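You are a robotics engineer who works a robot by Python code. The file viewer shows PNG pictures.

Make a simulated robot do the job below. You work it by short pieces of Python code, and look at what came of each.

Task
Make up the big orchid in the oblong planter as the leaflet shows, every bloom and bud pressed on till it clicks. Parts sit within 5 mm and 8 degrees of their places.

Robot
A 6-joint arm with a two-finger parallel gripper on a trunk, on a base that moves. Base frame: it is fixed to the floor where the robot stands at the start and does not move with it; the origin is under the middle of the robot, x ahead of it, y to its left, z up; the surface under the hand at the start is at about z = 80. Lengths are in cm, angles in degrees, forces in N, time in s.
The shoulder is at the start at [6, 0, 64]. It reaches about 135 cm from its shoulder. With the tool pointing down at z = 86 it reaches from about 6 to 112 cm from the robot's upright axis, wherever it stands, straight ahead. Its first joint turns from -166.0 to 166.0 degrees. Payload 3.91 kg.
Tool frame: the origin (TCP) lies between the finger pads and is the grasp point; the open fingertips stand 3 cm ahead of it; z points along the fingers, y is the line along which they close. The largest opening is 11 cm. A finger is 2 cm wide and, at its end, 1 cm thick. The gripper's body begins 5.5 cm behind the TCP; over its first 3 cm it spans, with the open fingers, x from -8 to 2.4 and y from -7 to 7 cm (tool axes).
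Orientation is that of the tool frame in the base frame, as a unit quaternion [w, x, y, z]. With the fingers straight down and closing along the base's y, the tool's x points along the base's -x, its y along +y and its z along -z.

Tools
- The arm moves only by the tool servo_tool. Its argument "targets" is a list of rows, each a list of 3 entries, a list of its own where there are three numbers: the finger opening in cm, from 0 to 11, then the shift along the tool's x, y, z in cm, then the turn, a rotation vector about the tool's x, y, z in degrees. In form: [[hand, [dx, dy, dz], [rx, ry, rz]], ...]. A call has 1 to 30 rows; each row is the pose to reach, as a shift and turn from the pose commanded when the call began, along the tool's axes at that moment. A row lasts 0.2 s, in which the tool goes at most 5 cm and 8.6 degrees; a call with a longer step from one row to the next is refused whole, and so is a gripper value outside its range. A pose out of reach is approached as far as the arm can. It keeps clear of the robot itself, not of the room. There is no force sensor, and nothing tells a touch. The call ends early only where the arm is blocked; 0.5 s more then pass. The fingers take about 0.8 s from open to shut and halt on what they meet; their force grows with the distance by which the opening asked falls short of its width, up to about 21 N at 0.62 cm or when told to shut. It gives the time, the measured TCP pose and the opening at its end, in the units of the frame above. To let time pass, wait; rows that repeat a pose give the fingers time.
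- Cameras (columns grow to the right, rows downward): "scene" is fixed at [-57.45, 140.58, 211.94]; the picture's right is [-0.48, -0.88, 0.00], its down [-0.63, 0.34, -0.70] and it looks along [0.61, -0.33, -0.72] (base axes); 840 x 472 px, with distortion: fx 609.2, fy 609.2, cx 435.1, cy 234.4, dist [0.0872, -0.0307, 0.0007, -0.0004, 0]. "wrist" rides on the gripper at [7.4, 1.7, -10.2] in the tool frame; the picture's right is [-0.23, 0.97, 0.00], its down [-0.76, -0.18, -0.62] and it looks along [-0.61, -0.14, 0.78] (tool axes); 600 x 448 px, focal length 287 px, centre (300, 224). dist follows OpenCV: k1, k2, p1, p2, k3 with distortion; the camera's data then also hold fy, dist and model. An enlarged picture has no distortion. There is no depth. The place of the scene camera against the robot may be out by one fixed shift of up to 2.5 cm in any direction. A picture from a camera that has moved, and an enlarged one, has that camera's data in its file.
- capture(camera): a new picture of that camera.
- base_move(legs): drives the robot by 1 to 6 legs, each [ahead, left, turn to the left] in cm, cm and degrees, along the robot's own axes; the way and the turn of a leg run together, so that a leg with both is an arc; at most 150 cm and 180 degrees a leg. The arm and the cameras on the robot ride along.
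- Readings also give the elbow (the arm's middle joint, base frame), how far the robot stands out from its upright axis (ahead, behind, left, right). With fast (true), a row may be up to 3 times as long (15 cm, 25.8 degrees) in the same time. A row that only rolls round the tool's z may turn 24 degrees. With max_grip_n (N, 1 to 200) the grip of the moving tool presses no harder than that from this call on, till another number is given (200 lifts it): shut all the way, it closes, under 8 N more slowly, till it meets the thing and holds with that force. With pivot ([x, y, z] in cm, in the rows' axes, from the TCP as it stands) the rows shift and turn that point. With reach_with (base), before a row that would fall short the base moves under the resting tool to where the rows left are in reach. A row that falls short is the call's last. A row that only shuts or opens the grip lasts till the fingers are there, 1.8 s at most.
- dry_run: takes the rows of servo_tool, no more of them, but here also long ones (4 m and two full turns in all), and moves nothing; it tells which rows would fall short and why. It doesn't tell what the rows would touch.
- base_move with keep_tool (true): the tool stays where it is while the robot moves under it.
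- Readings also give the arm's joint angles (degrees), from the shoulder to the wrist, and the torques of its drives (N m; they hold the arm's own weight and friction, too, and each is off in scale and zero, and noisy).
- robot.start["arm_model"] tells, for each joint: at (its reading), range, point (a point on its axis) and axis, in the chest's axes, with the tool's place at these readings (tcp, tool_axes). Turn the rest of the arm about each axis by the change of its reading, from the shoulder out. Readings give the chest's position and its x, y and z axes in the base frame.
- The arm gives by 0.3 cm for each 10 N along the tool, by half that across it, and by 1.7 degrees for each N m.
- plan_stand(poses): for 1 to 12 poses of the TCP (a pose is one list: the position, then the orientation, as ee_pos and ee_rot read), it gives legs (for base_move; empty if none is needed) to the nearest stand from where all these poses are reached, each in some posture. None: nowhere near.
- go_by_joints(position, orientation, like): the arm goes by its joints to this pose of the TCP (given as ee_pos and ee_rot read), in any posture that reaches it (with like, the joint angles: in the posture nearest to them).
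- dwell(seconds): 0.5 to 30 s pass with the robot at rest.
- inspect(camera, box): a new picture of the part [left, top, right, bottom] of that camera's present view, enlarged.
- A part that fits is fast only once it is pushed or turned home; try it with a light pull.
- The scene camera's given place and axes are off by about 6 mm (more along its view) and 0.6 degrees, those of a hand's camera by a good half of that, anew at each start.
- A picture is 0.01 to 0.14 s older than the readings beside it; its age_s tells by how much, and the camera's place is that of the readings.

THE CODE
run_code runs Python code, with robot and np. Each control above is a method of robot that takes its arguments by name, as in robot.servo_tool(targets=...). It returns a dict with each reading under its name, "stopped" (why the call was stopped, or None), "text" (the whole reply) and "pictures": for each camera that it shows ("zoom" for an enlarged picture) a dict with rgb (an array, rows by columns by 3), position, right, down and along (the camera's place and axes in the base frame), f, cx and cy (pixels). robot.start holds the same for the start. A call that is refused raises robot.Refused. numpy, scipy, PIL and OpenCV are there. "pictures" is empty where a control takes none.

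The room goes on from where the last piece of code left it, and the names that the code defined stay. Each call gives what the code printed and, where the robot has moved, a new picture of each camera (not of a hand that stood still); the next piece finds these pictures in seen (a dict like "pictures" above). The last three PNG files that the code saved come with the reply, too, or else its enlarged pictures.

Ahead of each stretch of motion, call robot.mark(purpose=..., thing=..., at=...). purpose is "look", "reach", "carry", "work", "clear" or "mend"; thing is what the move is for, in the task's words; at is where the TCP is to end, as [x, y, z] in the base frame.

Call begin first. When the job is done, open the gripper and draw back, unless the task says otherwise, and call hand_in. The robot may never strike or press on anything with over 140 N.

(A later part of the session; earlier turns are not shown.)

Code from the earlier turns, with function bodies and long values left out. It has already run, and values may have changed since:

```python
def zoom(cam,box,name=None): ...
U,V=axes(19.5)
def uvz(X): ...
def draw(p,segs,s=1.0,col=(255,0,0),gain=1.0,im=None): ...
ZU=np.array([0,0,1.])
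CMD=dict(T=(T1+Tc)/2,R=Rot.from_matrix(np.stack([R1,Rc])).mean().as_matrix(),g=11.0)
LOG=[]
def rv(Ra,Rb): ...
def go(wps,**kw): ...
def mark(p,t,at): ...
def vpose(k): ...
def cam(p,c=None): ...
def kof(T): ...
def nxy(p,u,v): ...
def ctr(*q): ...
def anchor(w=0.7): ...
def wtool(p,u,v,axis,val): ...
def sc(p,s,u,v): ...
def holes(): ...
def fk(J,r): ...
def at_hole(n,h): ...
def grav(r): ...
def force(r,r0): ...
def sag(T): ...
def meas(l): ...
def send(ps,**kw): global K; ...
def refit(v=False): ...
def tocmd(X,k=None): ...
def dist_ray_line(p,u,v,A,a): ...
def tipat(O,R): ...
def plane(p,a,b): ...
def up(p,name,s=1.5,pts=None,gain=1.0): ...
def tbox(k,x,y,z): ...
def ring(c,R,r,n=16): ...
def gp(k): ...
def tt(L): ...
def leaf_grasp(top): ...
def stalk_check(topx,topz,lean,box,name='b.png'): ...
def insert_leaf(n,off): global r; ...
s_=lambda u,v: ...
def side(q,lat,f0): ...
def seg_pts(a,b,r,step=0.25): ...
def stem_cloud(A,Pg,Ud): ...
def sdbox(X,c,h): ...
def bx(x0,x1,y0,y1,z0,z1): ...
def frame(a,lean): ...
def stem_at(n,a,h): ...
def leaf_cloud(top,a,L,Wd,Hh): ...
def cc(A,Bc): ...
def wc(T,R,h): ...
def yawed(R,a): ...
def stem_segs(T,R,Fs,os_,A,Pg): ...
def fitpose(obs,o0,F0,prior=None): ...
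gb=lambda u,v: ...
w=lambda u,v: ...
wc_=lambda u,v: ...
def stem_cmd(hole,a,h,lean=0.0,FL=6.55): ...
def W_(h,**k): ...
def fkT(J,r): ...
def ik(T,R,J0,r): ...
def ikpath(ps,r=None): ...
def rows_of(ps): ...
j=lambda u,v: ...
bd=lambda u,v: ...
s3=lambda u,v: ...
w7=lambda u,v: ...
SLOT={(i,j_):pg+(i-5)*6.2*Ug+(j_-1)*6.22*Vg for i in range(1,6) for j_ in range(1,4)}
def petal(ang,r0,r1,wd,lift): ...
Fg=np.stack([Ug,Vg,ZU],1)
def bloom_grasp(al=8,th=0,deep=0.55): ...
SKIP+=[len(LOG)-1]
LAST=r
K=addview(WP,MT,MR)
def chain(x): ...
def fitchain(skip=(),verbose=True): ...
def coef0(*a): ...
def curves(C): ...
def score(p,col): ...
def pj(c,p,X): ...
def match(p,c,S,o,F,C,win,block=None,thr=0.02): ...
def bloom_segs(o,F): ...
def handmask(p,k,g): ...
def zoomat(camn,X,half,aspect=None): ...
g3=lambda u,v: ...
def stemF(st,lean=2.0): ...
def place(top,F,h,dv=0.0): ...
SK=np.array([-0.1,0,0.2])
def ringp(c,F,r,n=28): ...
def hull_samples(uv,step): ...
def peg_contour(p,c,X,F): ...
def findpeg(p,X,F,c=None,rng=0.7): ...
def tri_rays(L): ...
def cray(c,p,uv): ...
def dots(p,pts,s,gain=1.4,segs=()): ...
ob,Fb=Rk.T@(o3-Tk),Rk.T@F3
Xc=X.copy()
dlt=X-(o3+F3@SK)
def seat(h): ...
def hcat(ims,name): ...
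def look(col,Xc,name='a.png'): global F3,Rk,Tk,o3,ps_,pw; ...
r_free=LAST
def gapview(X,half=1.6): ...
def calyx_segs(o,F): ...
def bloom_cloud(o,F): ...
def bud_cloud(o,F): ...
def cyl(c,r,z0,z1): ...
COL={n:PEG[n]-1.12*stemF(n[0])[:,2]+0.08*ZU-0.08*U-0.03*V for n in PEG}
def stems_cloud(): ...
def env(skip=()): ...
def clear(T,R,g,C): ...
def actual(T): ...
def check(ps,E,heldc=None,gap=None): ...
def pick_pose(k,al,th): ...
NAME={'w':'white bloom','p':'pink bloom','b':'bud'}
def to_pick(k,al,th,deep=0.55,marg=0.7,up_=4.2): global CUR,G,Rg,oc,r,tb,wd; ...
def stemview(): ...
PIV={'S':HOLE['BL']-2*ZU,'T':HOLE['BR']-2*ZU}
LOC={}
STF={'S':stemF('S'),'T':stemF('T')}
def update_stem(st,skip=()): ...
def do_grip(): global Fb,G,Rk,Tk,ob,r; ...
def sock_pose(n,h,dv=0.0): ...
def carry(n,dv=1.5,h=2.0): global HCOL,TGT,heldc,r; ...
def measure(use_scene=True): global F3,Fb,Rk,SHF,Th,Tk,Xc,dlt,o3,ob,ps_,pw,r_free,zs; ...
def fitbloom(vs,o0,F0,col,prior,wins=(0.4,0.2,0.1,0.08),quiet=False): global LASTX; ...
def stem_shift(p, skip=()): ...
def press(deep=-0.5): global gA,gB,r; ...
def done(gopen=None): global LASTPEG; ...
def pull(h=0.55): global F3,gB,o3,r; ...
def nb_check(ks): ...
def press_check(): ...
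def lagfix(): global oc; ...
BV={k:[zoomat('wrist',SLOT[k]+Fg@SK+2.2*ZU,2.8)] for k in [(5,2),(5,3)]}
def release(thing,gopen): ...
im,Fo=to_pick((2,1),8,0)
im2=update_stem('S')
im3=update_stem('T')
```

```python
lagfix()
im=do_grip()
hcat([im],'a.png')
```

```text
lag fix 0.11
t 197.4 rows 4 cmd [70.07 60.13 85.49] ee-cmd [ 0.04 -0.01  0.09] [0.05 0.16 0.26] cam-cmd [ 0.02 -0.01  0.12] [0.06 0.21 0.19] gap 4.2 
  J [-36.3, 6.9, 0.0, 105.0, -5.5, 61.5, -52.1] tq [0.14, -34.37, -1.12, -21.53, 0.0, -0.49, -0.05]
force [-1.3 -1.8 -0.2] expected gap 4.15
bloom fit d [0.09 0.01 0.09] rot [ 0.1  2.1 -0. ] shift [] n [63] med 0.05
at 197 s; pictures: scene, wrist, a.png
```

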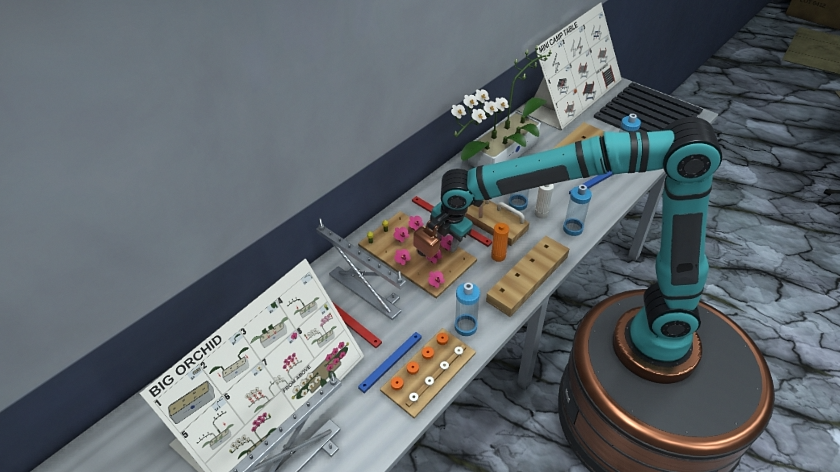

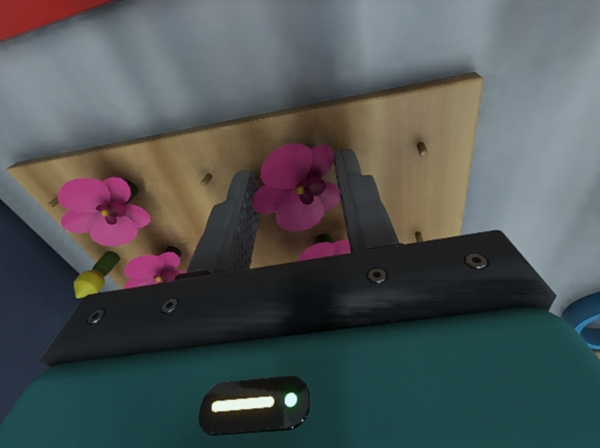

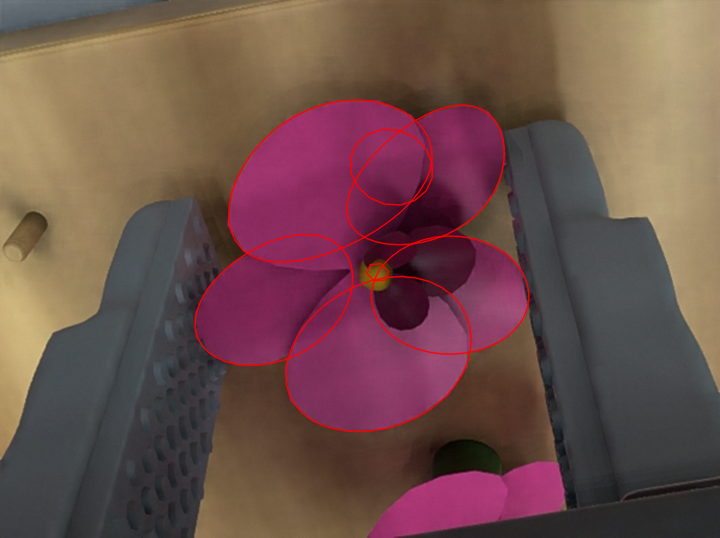

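```python
carry('Tb3');measure();press_check()
```

```text
clearance {'finger': (2.64, 20), 'body': (5.74, 0), 'gopro': (5.61, 0), 'cam': (6.88, 0), 'held': (1.3, 20), 'wall': (np.float64(8.7), 20)} rows 21
t 203.3 rows 22 cmd [ 85.24  -2.84 114.62] ee-cmd [-0.35 -0.26  0.03] [-0.07 -0.1   0.18] cam-cmd [-0.4  -0.26 -0.  ] [-0.01  0.08  0.1 ] gap 4.2 
  J [21.3, 12.3, 0.0, 67.5, 5.2, 90.9, -109.9] tq [0.02, -40.97, -0.85, -20.67, 0.31, -0.5, 0.01]
bloom fit d [ 0.02  0.03 -0.05] rot [0.  0.4 0. ] shift [ 0.02 -0.12] n [65, 24] med 0.2
peg model [ 85.26  -4.26 108.15] stereo [ 85.2   -4.17 108.07] [0.0, 0.01] wrist+height [ 85.2   -4.16 108.07] scene peg off [0.6 0.6]
move [ 0.04 -1.25 -2.07] misalign [ 0.1  0.4 -0.1]
clearance {'finger': (1.49, 5), 'body': (8.71, 5), 'gopro': (6.69, 5), 'cam': (14.83, 5), 'wall': (np.float64(8.6), 0)} rows 6
at 203 s; pictures: scene, wrist, a.png
```

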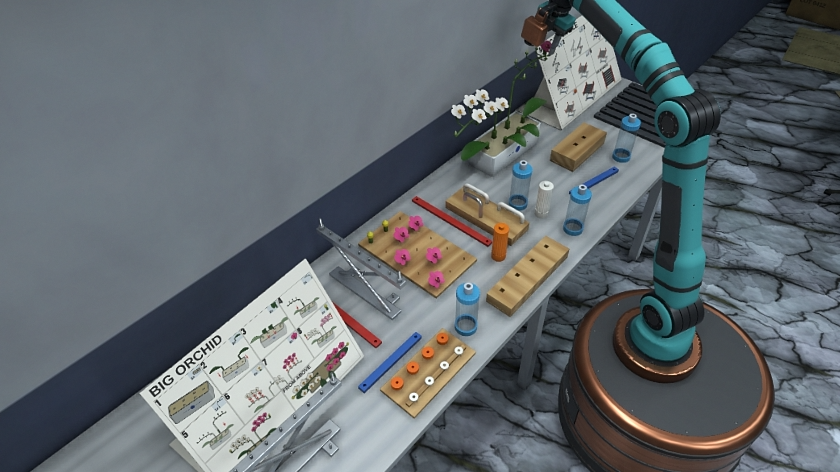

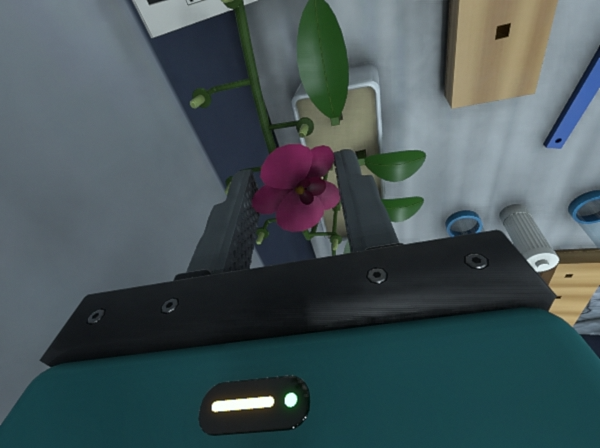

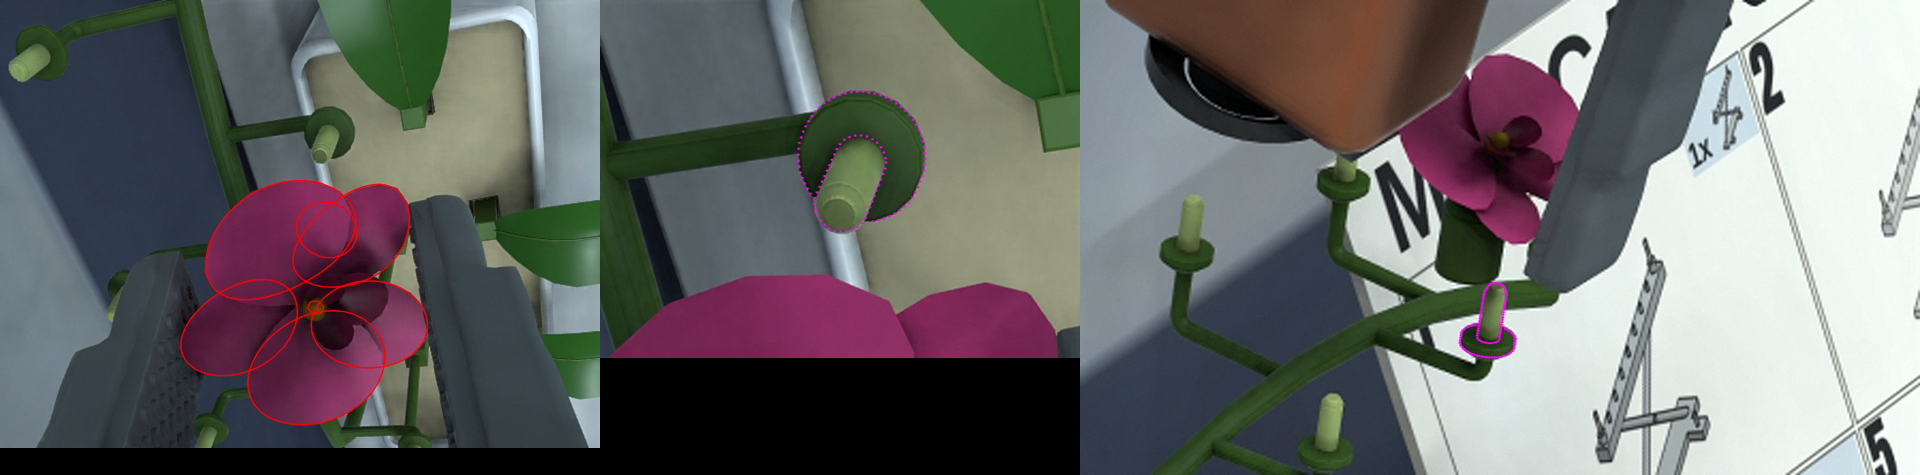

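```python
if press(-0.48): pull(0.5)
```

```text
engaged [-2.7 -5.  13.3]
BLOCKED
at 205 s; pictures: scene, wrist
```

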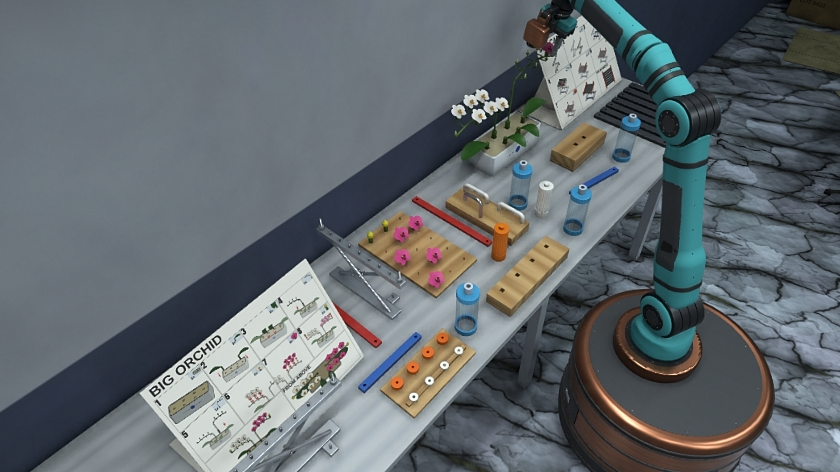

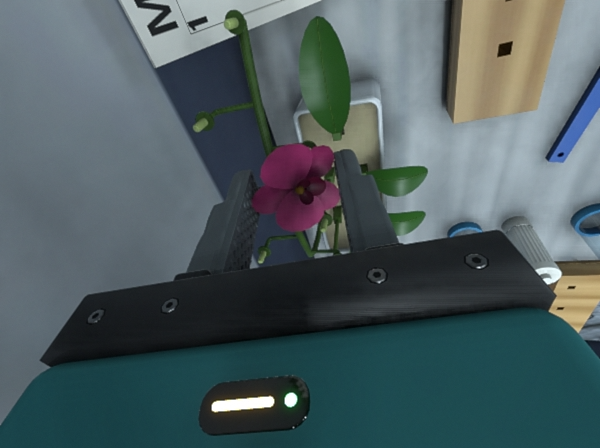

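```python
for L in LOG[-2:]:
    print(uvz(L[0]['T']), uvz(meas(L)[0]-L[0]['T']), uvz(meas(L)[0]))
Tk,Rk=vpose(K);g=LAST['finger_gap']
pw=zoomat('wrist',Tk+Rk@ob+1.5*ZU-1*V,4.2);pq=zoomat('scene',COL[TGT]+1.5*ZU,3.0)
o4,F4=fitbloom([(pw,handmask(pw,K,g),1e-3),(pq,handmask(pq,K,g),0.12)],Tk+Rk@ob,Rk@Fb,HCOL,[.3,.3,.3,5,5,5])
print('foot - peg collar',uvz(o4+F4@SK-Xc),'rot',rv(STF['T'],F4).round(1))
p=zoom('scene',[495,32,565,85]);print(stem_shift(p))
hcat([draw(pw,bloom_segs(o4,F4),1.0,gain=1.5),up(gapview(Xc),None,1.2,gain=2.0)],'a.png')
```

```text
[ 85.24  -2.84 114.62] [-0.37 -0.26  0.01] [ 84.87  -3.1  114.64]
[ 85.28  -4.11 112.95] [-0.43 -0.22  0.45] [ 84.86  -4.33 113.4 ]
bloom fit d [-0.01 -0.01  0.01] rot [-0.  -0.2 -0.1] shift [ 0.06 -0.2 ] n [65, 21] med 0.35
foot - peg collar [-0.03 -0.04  0.85] rot [-0.6 -0.1 -0.2]
[('Tb1', [0.25, -0.02]), ('Tb2', [0.25, 0.06]), ('Tf1', [0.26, -0.01]), ('Tf2', [0.25, 0.06]), ('Tf3', [0.2, 0.16]), ('Ttip', [0.07, 0.57])]
at 205 s; pictures: a.png
```

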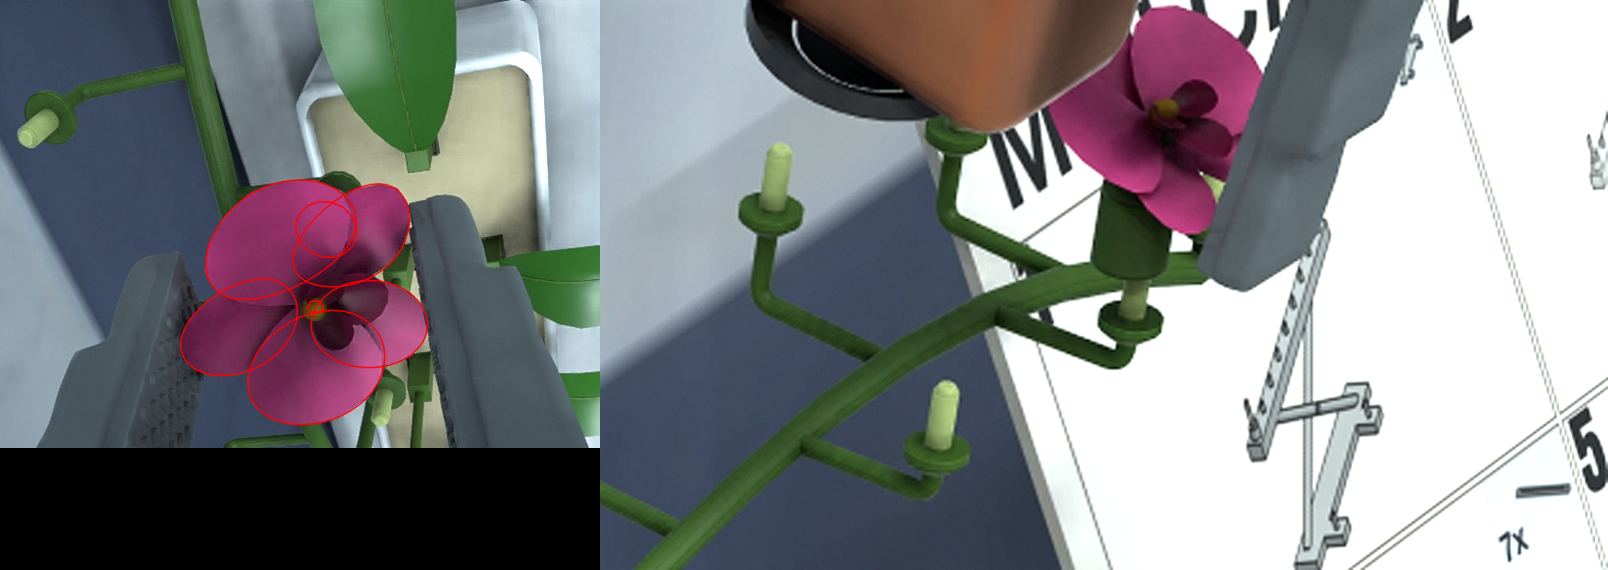

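```python
mark('mend',NAME[HCOL],seat(1.5))
r=go([dict(T=seat(1.5),v=0.6)],acc=1.2,quiet=True);print(force(r,r_free)[0])
for L in LOG[-1:]:
    print(uvz(L[0]['T']), uvz(meas(L)[0]-L[0]['T']), uvz(meas(L)[0]))
Tk,Rk=vpose(K);g=LAST['finger_gap']
pw=zoomat('wrist',Tk+Rk@ob+1.5*ZU-1*V,4.2);pq=zoomat('scene',COL[TGT]+1.5*ZU,3.0)
o4,F4=fitbloom([(pw,handmask(pw,K,g),1e-3),(pq,handmask(pq,K,g),0.12)],Tk+Rk@ob,Rk@Fb,HCOL,[.3,.3,.3,5,5,5])
print('foot - peg collar',uvz(o4+F4@SK-Xc),'rot',rv(STF['T'],F4).round(1))
p=zoom('scene',[495,32,565,85]);print(stem_shift(p))
gq=gapview(Xc+0.8*ZU)
hcat([draw(pw,bloom_segs(o4,F4),1.0,gain=1.5),up(gq,None,1.4,gain=2.0)],'a.png')
```

```text
[-2.9  0.7 -0.5]
[ 85.28  -4.14 114.05] [-0.3  -0.05 -0.03] [ 84.98  -4.19 114.02]
bloom fit d [-0.01 -0.02  0.01] rot [-1.2 -0.5 -0.7] shift [ 0.08 -0.05] n [63, 21] med 0.2
foot - peg collar [0.09 0.08 1.46] rot [-1.3 -0.1 -0.8]
[('Tb1', [0.12, 0.07]), ('Tb2', [0.12, 0.08]), ('Tf1', [0.12, 0.03]), ('Tf2', [0.13, 0.04]), ('Tf3', [0.11, 0.05]), ('Ttip', [-0.37, 0.57])]
at 206 s; pictures: scene, wrist, a.png
```

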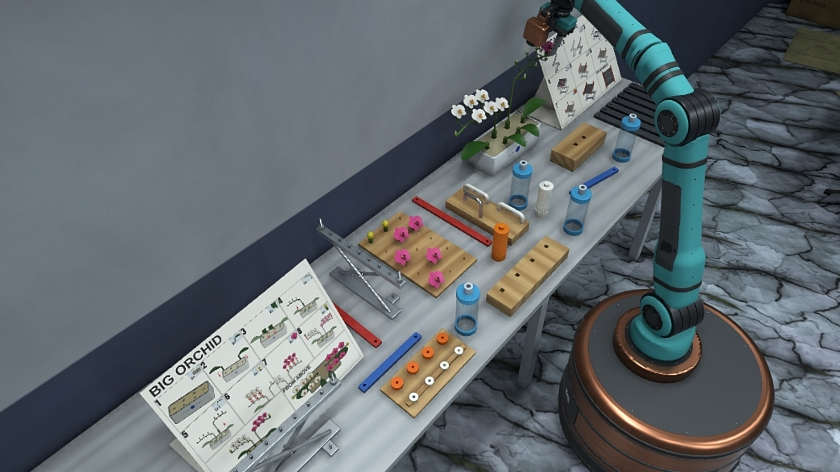

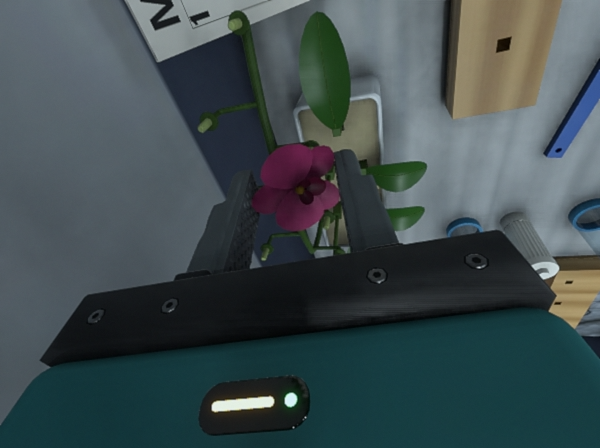

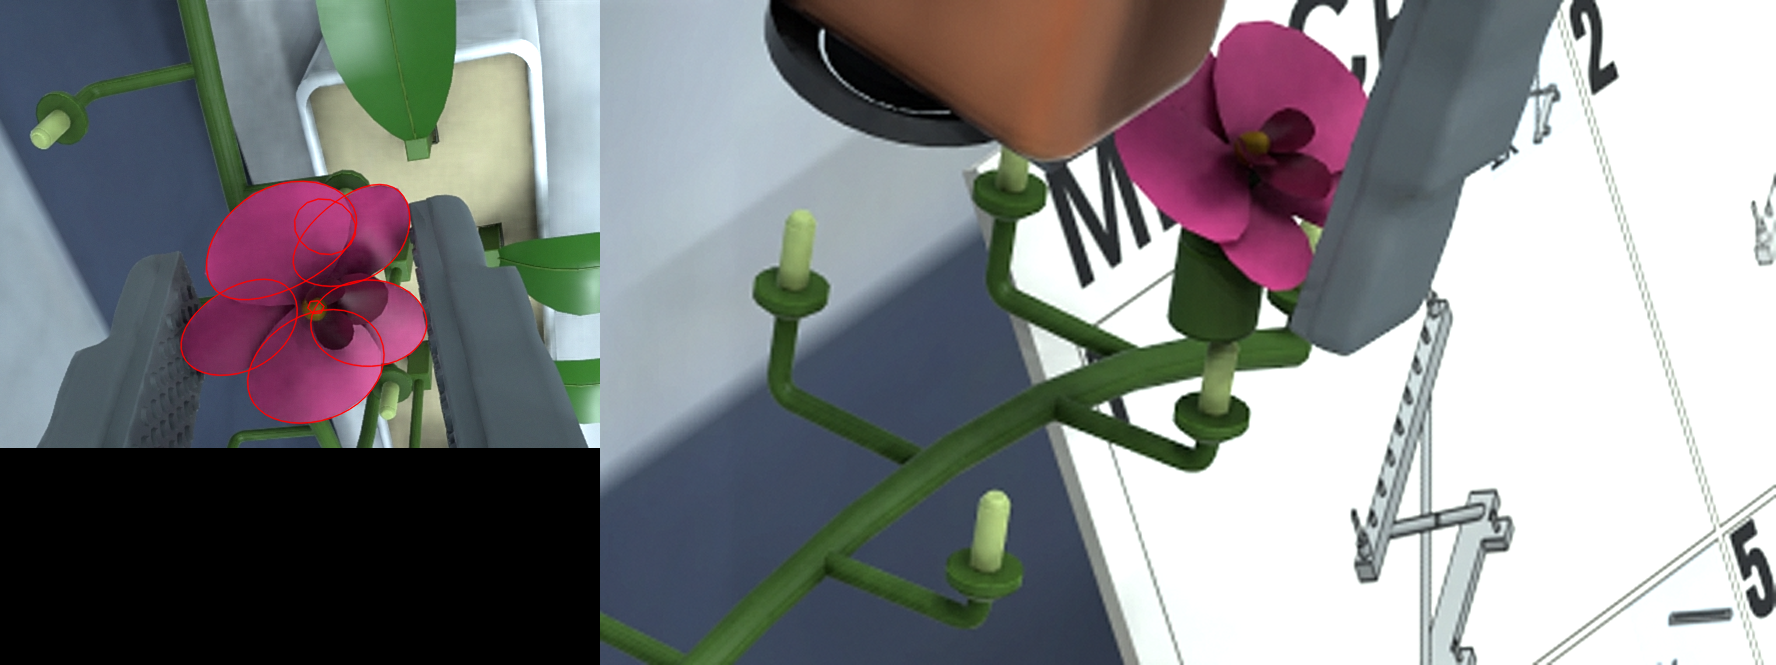

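```python
old={n:COL[n].copy() for n in COL};bias=Xc-COL[TGT]
imT=update_stem('T',skip=('Ttip','Tb3','Tf3'))
print('bias',uvz(bias),'collar shift',uvz(COL[TGT]-old[TGT]))
F=STF['T'];ims=[]
for n in ('Tf3','Ttip','Tb3'):
    p2=zoomat('wrist',COL[n]+0.5*ZU,1.5);uw,cw=findpeg(p2,COL[n]+bias,F,rng=.25)
    rw=cray(cam(p2),p2,uw);Xz=rw[0]+rw[1]*((COL[n]+bias)[2]-rw[0][2])/rw[1][2]
    print(n,'wrist - (model+bias)',uvz(Xz-COL[n]-bias));ims.append(dots(p2,cw,.8))
foot=o4+F4@SK;tgt=COL[TGT]+bias
print('foot - axis',uvz(foot-tgt-F[:,2]*((foot-tgt)@F[:,2])),'h',((foot-tgt)@F[:,2]).round(2))
hcat(ims,'a.png')
```

```text
stem T pitch/roll/yaw [ 0.  -0.4  0.1] shift [ 0.  0. -0.] {'Tb1': 0.0, 'Tb2': 0.01, 'Tf1': 0.02, 'Tf2': 0.01}
bias [-0.06  0.1  -0.08] collar shift [-0.14 -0.   -0.02]
Tf3 wrist - (model+bias) [0.16 0.   0.  ]
Ttip wrist - (model+bias) [ 0.11 -0.01  0.  ]
Tb3 wrist - (model+bias) [0.06 0.1  0.  ]
foot - axis [0.25 0.14 0.01] h 1.48
at 206 s; pictures: a.png
```

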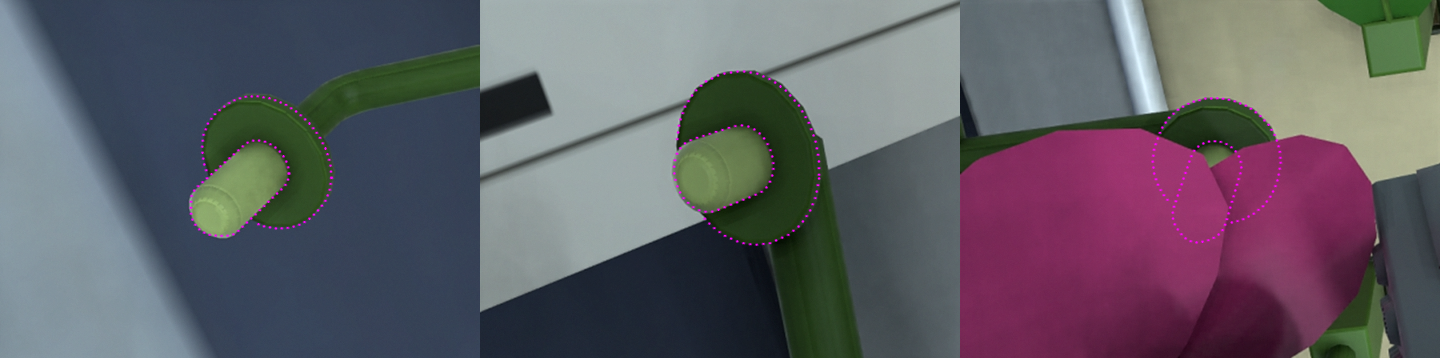

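```python
Xc=COL[TGT]+bias;dlt=dlt-0.19*U-0.13*V
r=go([dict(T=seat(1.38),v=0.4)],acc=1.2,quiet=True);print(force(r,r_free)[0])
def align_view():
    global o4,F4,gq,pw
    L=LOG[-1];print('offset',uvz(meas(L)[0]-L[0]['T']),uvz(vpose(K)[0]-CMD['T']))
    Tk,Rk=vpose(K);g=LAST['finger_gap']
    pw=zoomat('wrist',Tk+Rk@ob+1.5*ZU-1*V,4.2);pq=zoomat('scene',COL[TGT]+1.5*ZU,3.0)
    o4,F4=fitbloom([(pw,handmask(pw,K,g),1e-3),(pq,handmask(pq,K,g),0.12)],Tk+Rk@ob,Rk@Fb,HCOL,[.3,.3,.3,5,5,5])
    F=STF[TGT[0]];foot=o4+F4@SK;print('foot - axis',uvz(foot-Xc-F[:,2]*((foot-Xc)@F[:,2])),'h',((foot-Xc)@F[:,2]).round(2))
    gq=gapview(Xc+0.8*ZU);p2=zoomat('wrist',Xc+0.5*ZU,1.5);uw,cw=findpeg(p2,Xc,F,rng=.25)
    rw=cray(cam(p2),p2,uw);Xz=rw[0]+rw[1]*(Xc[2]-rw[0][2])/rw[1][2];print('wrist peg - Xc',uvz(Xz-Xc))
    hcat([dots(p2,cw,.8),up(gq,None,1.6,gain=2.0)],'a.png')
align_view()
```

```text
[0.4 0.5 0.5]
offset [-0.31 -0.04 -0.07] [-0.31 -0.04 -0.07]
bloom fit d [-0.01 -0.01  0.01] rot [-1.4 -0.4 -0.7] shift [ 0.04 -0.11] n [63, 22] med 0.24
foot - axis [0.05 0.01 0.  ] h 1.33
wrist peg - Xc [-0.01  0.07  0.  ]
at 206 s; pictures: scene, wrist, a.png
```

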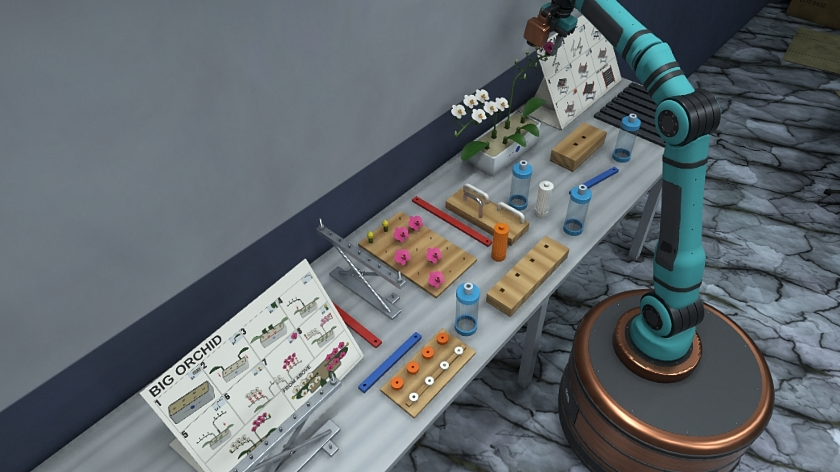

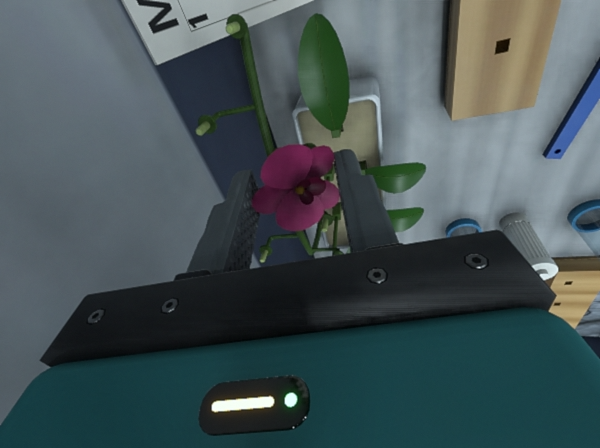

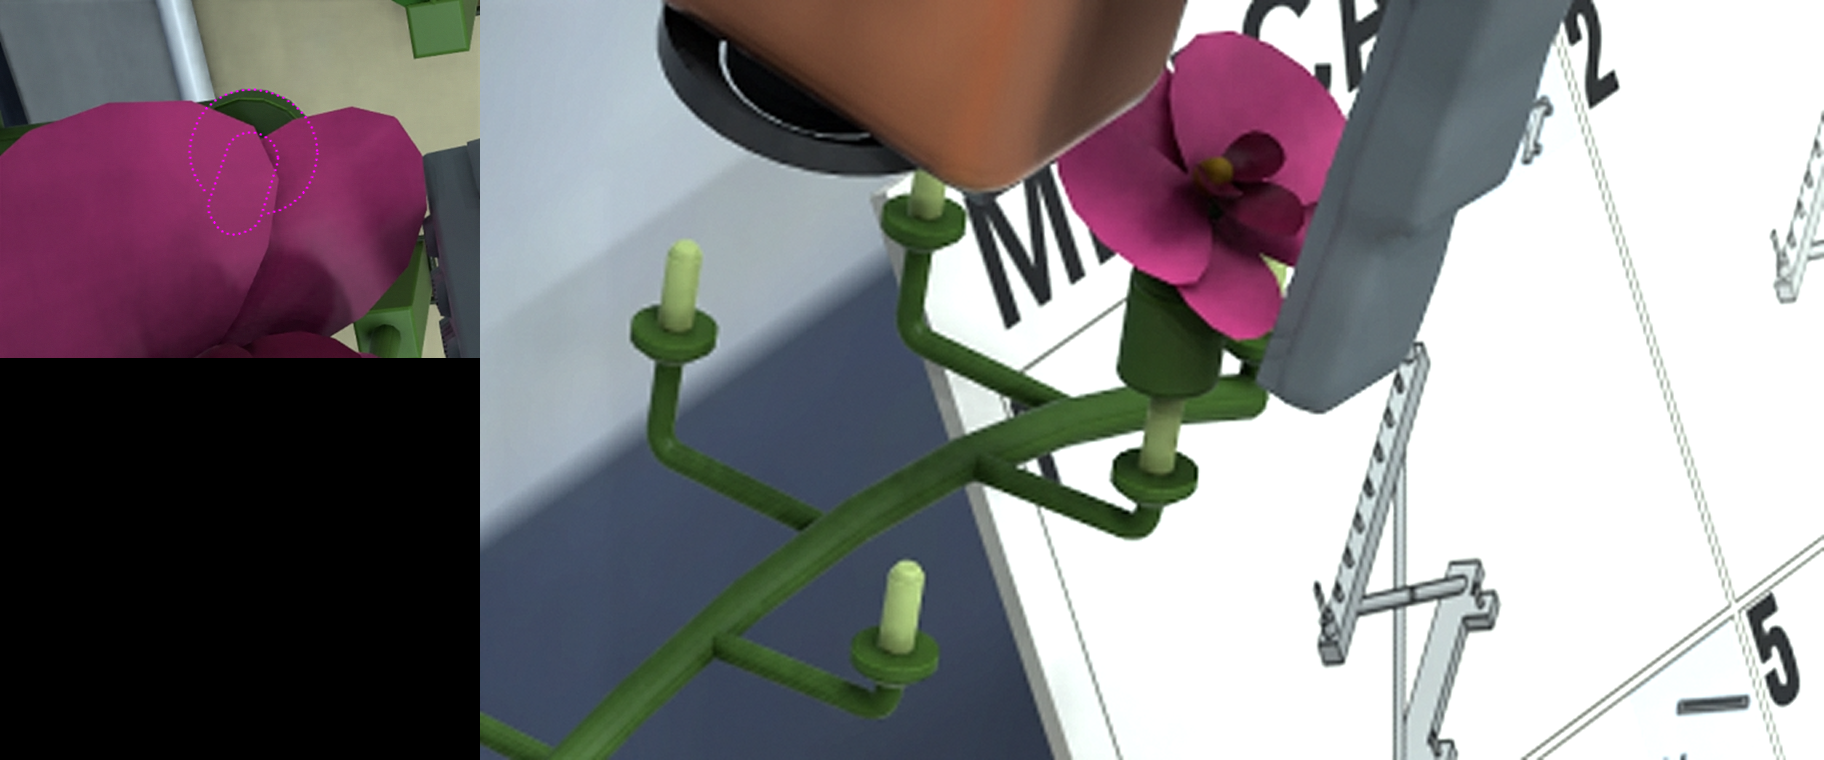

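```python
def press2(deep=-0.48):
    global r,gA,r_free
    r_free=LAST;mark('work',NAME[HCOL],seat(0))
    r=go([dict(T=seat(0.6),v=0.35)],acc=1.2,quiet=True);f=force(r,r_free)[0];print('engaged',f,uvz(vpose(K)[0]-CMD['T']))
    if f[2]>4.5: print('BLOCKED');return False
    r1=r
    r=go([dict(T=seat(deep),v=0.3)],acc=1.0,quiet=True);SKIP.append(len(LOG)-1);f=force(r,r1)[0]
    print('pressed',f,'give',round(float((vpose(K)[0]-CMD['T'])[2]-(meas(LOG[-2])[0]-LOG[-2][0]['T'])[2]),2))
    gA=gapview(Xc);return True
if press2(): pull(0.5)
```

```text
engaged [-1.7  0.5 -0.9] [-0.33 -0.11 -0.05]
pressed [ 0.1 -4.7 12.7] give 0.42
pull [-0.8  1.6 -1. ]
pegs moved [('Tb1', [-0.05, -0.22]), ('Tb2', [-0.06, -0.24]), ('Tf1', [-0.07, -0.23]), ('Tf2', [-0.08, -0.24]), ('Tf3', [-0.6, 0.63]), ('Ttip', [-0.28, -0.4])]
bloom fit d [ 0.    0.   -0.02] rot [-1.  -0.  -0.5] shift [] n [63] med 0.36
bloom vs stem [-0.7  0.6 -0.5] foot moved [0.04 0.14 0.38]
at 209 s; pictures: scene, wrist, b.png
```

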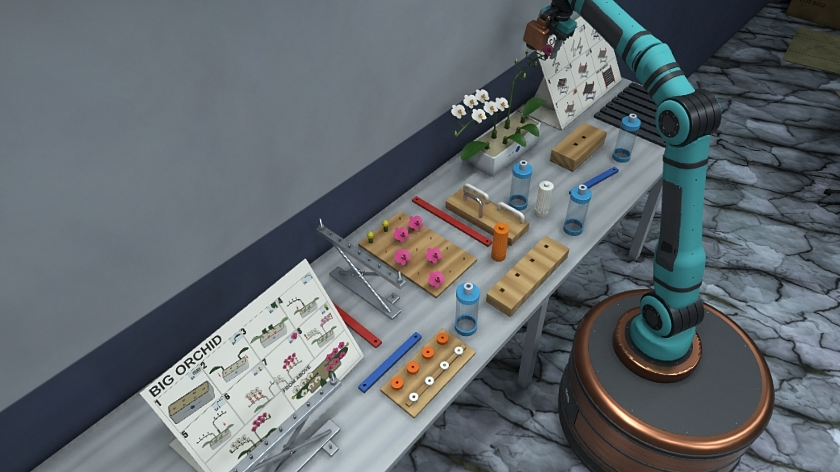

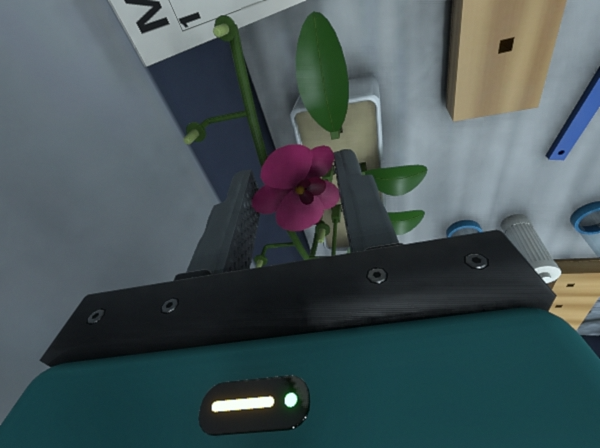

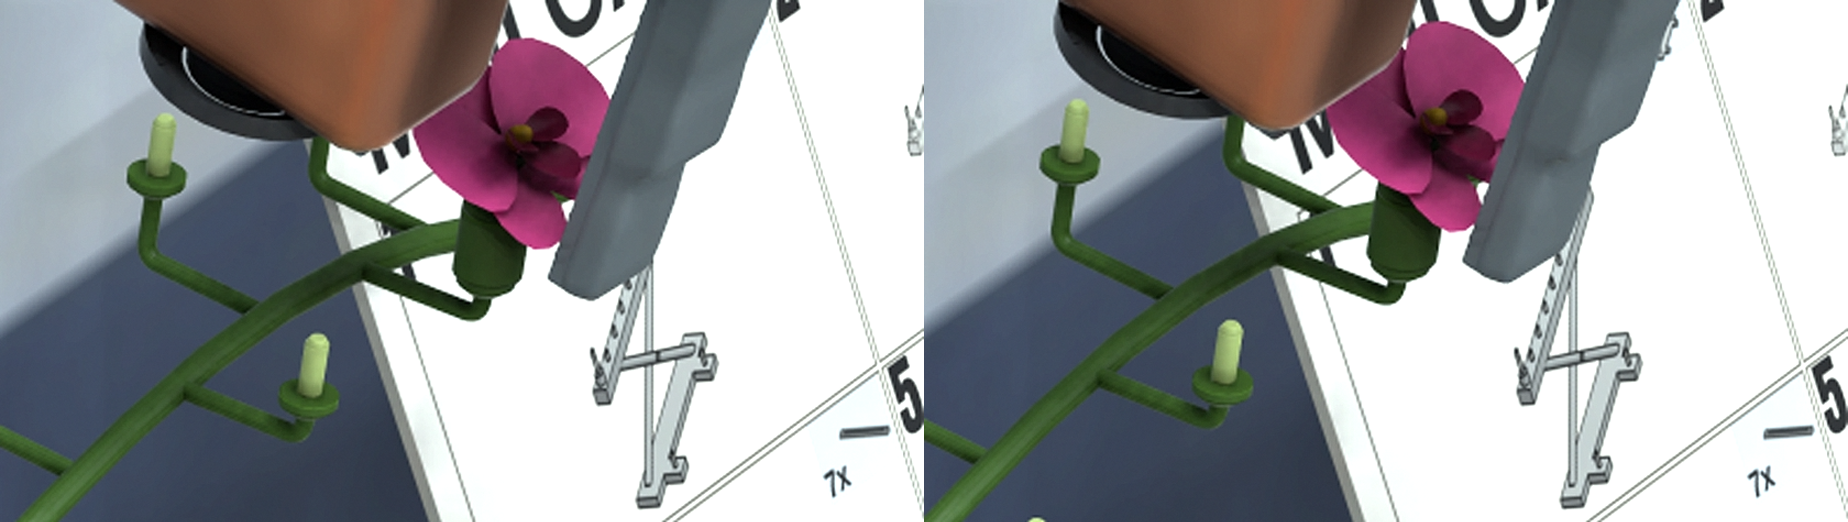

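```python
done(4.9)
im,Fo=to_pick((2,2),8,0)
im3=update_stem('T',skip=('Ttip',))
hcat([im,im3],'a.png')
```

```text
upright shift 0.11
clearance {'finger': (0.8, 21), 'body': (8.48, 21), 'gopro': (6.77, 21), 'cam': (9.07, 21), 'wall': (np.float64(8.8), 0)} rows 22
t 215.6 rows 22 cmd [69.59 66.27 88.41] ee-cmd [0.01 0.26 0.01] [ 0.17 -0.07  0.12] cam-cmd [0.   0.1  0.04] [ 0.1  -0.07  0.06] gap 4.91 
  J [-40.8, 9.4, 0.0, 98.8, -5.7, 65.4, -48.1] tq [1.01, -36.34, -0.5, -20.97, 0.0, -0.6, -0.09]
bloom fit d [-0.04 -0.02  0.01] rot [0.  0.1 0. ] shift [] n [90] med 0.22
bloom cmd frame - expected [-0.15 -0.16 -0.01]
stem T pitch/roll/yaw [-0.  -0.2 -0. ] shift [-0.01 -0.01  0.01] {'Tb1': 0.01, 'Tb2': 0.0, 'Tf1': 0.01, 'Tf2': 0.01, 'Tf3': 0.01}
at 216 s; pictures: scene, wrist, a.png
```

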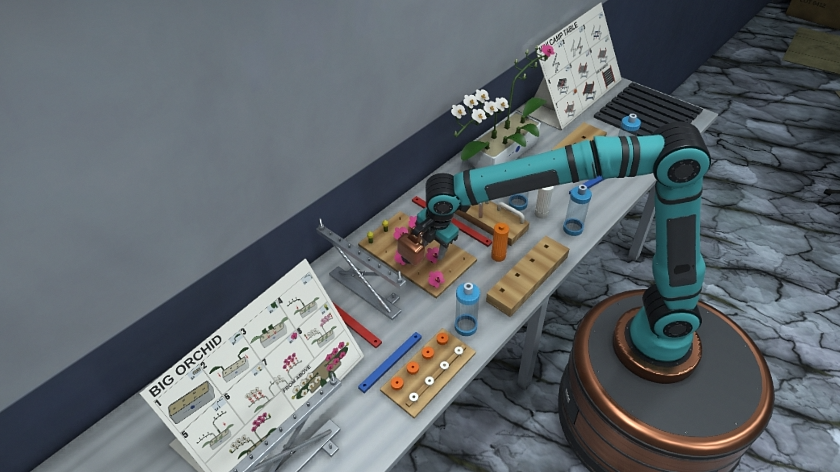

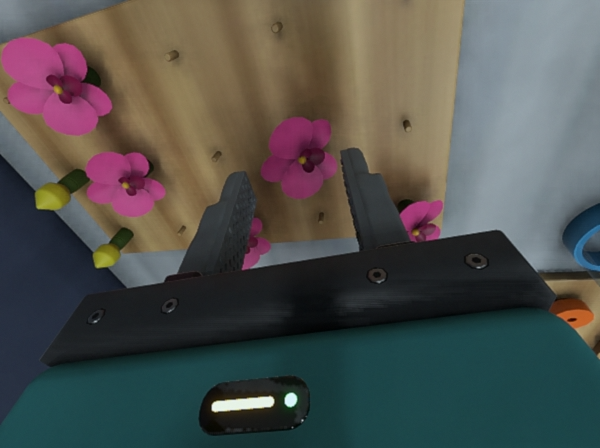

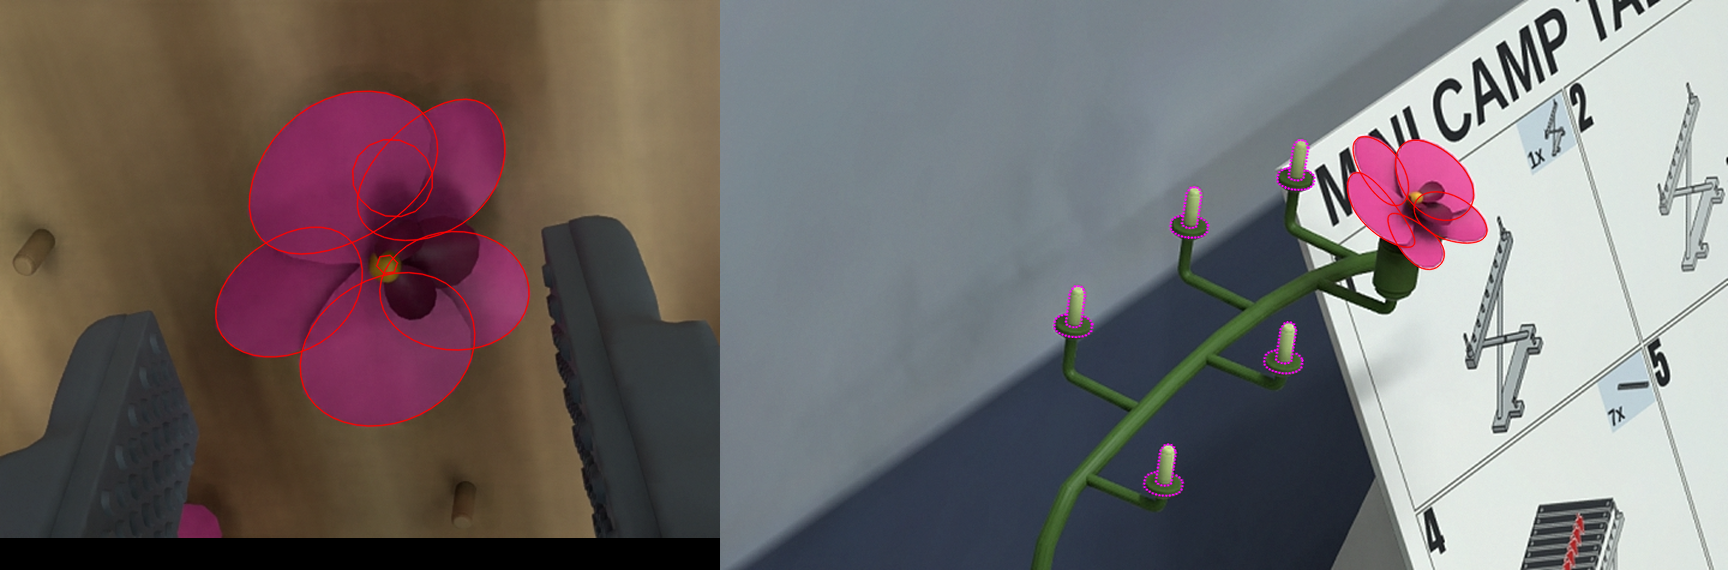

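```python
lagfix()
im=do_grip()
hcat([im],'a.png')
```

```text
lag fix 0.05
t 217.5 rows 4 cmd [69.89 66.12 85.52] ee-cmd [-0.03  0.1  -0.14] [0.05 0.15 0.01] cam-cmd [-0.03 -0.07 -0.06] [-0.    0.14 -0.02] gap 4.11 
  J [-40.5, 10.2, 0.0, 101.0, -5.9, 62.6, -48.0] tq [-0.23, -36.63, -0.5, -20.41, 0.15, -0.68, -0.14]
force [ 1.2 -1.3  0.4] expected gap 4.15
bloom fit d [-0.04 -0.01 -0.01] rot [-0.3 -1.4  0.1] shift [] n [63] med 0.08
at 218 s; pictures: scene, wrist, a.png
```

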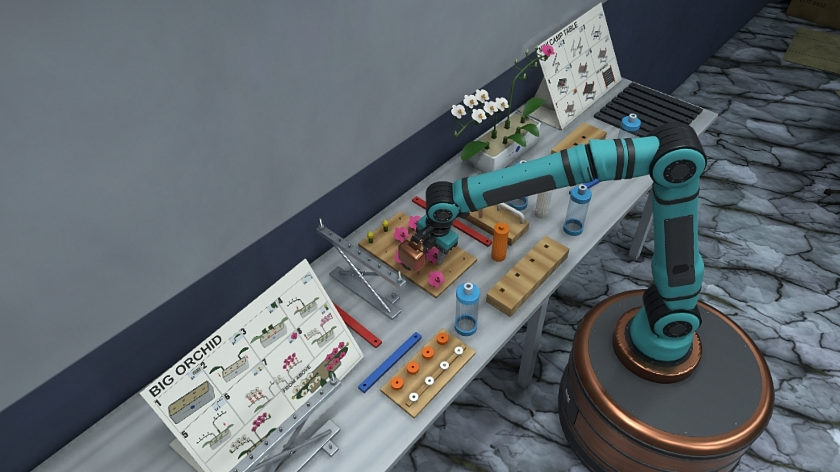

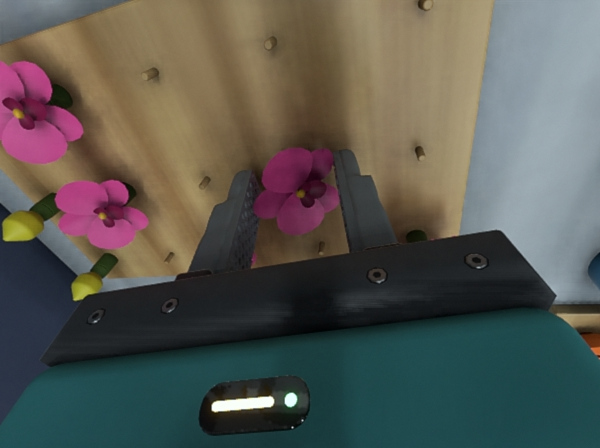

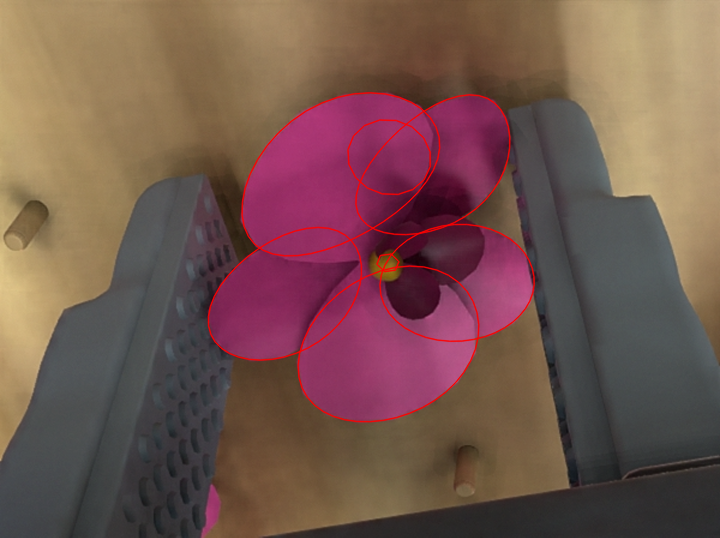

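```python
carry('Tb2');measure();press_check()
```

```text
clearance {'finger': (2.68, 20), 'body': (7.53, 0), 'gopro': (5.91, 0), 'cam': (8.53, 0), 'held': (1.3, 20), 'wall': (np.float64(8.2), 20)} rows 21
t 223.1 rows 22 cmd [ 85.29   2.56 114.51] ee-cmd [-0.24 -0.15 -0.08] [0.15 0.23 0.07] cam-cmd [-0.33 -0.05 -0.05] [0.1  0.1  0.07] gap 4.1 
  J [16.8, 11.8, 0.0, 68.3, 3.8, 93.5, -105.6] tq [-0.38, -40.05, -0.73, -20.26, 0.35, -0.43, -0.01]
bloom fit d [ 0.01  0.01 -0.02] rot [ 0.1  0.2 -0.1] shift [ 0.02 -0.06] n [61, 29] med 0.21
peg model [ 85.22   1.31 108.1 ] stereo [ 85.09   1.48 108.1 ] [0.01, 0.02] wrist+height [ 85.09   1.5  108.06] scene peg off [0.4 1.9]
move [-0.12 -1.31 -1.95] misalign [-0.   0.1 -0.2]
clearance {'finger': (1.76, 5), 'body': (6.33, 5), 'gopro': (8.11, 5), 'cam': (10.05, 5), 'wall': (np.float64(8.2), 0)} rows 6
at 223 s; pictures: scene, wrist, a.png
```

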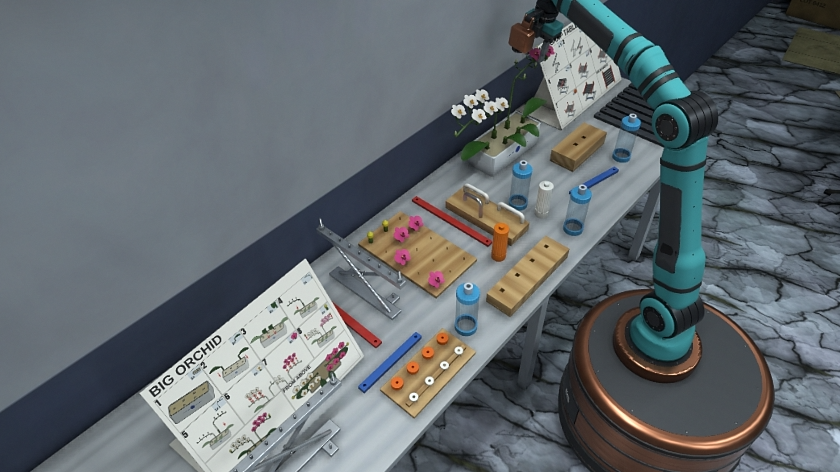

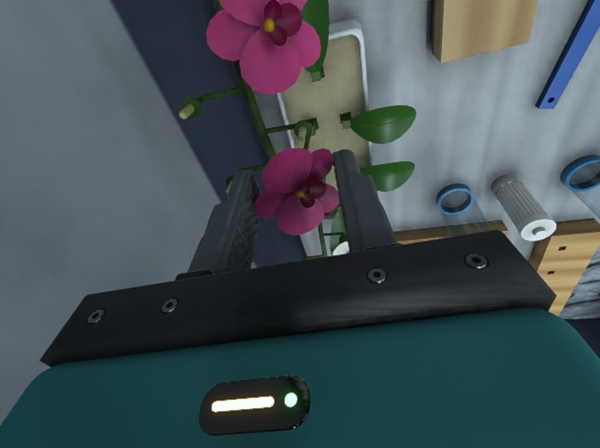

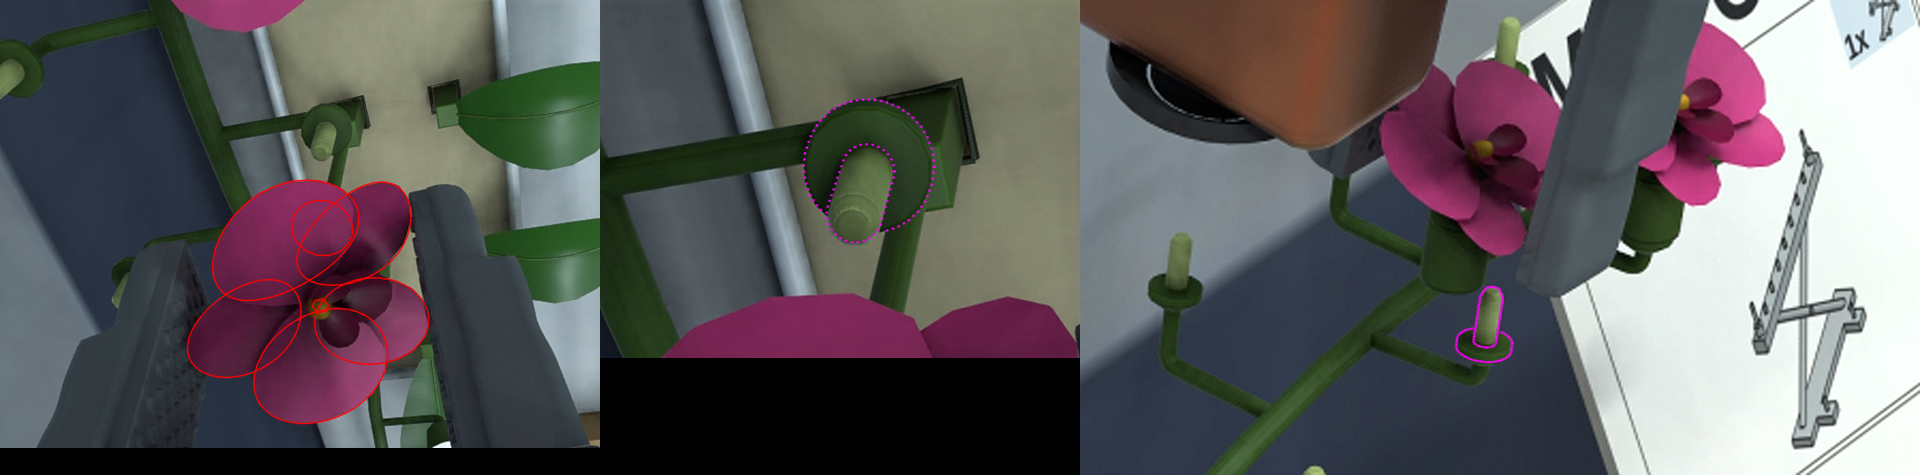

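```python
def over(h=1.42):
    global r
    mark('carry',NAME[HCOL],seat(h));r=go([dict(T=seat(h),v=0.8)],acc=1.2,quiet=True);align_view()
over()
```

```text
offset [-0.27 -0.22 -0.07] [-0.27 -0.22 -0.07]
bloom fit d [ 0.    0.   -0.01] rot [ 0.3 -0.1 -0. ] shift [-0.05 -0.01] n [61, 28] med 0.29
foot - axis [ 0.03 -0.1  -0.  ] h 1.41
wrist peg - Xc [ 0.09 -0.32  0.  ]
at 224 s; pictures: scene, wrist, a.png
```

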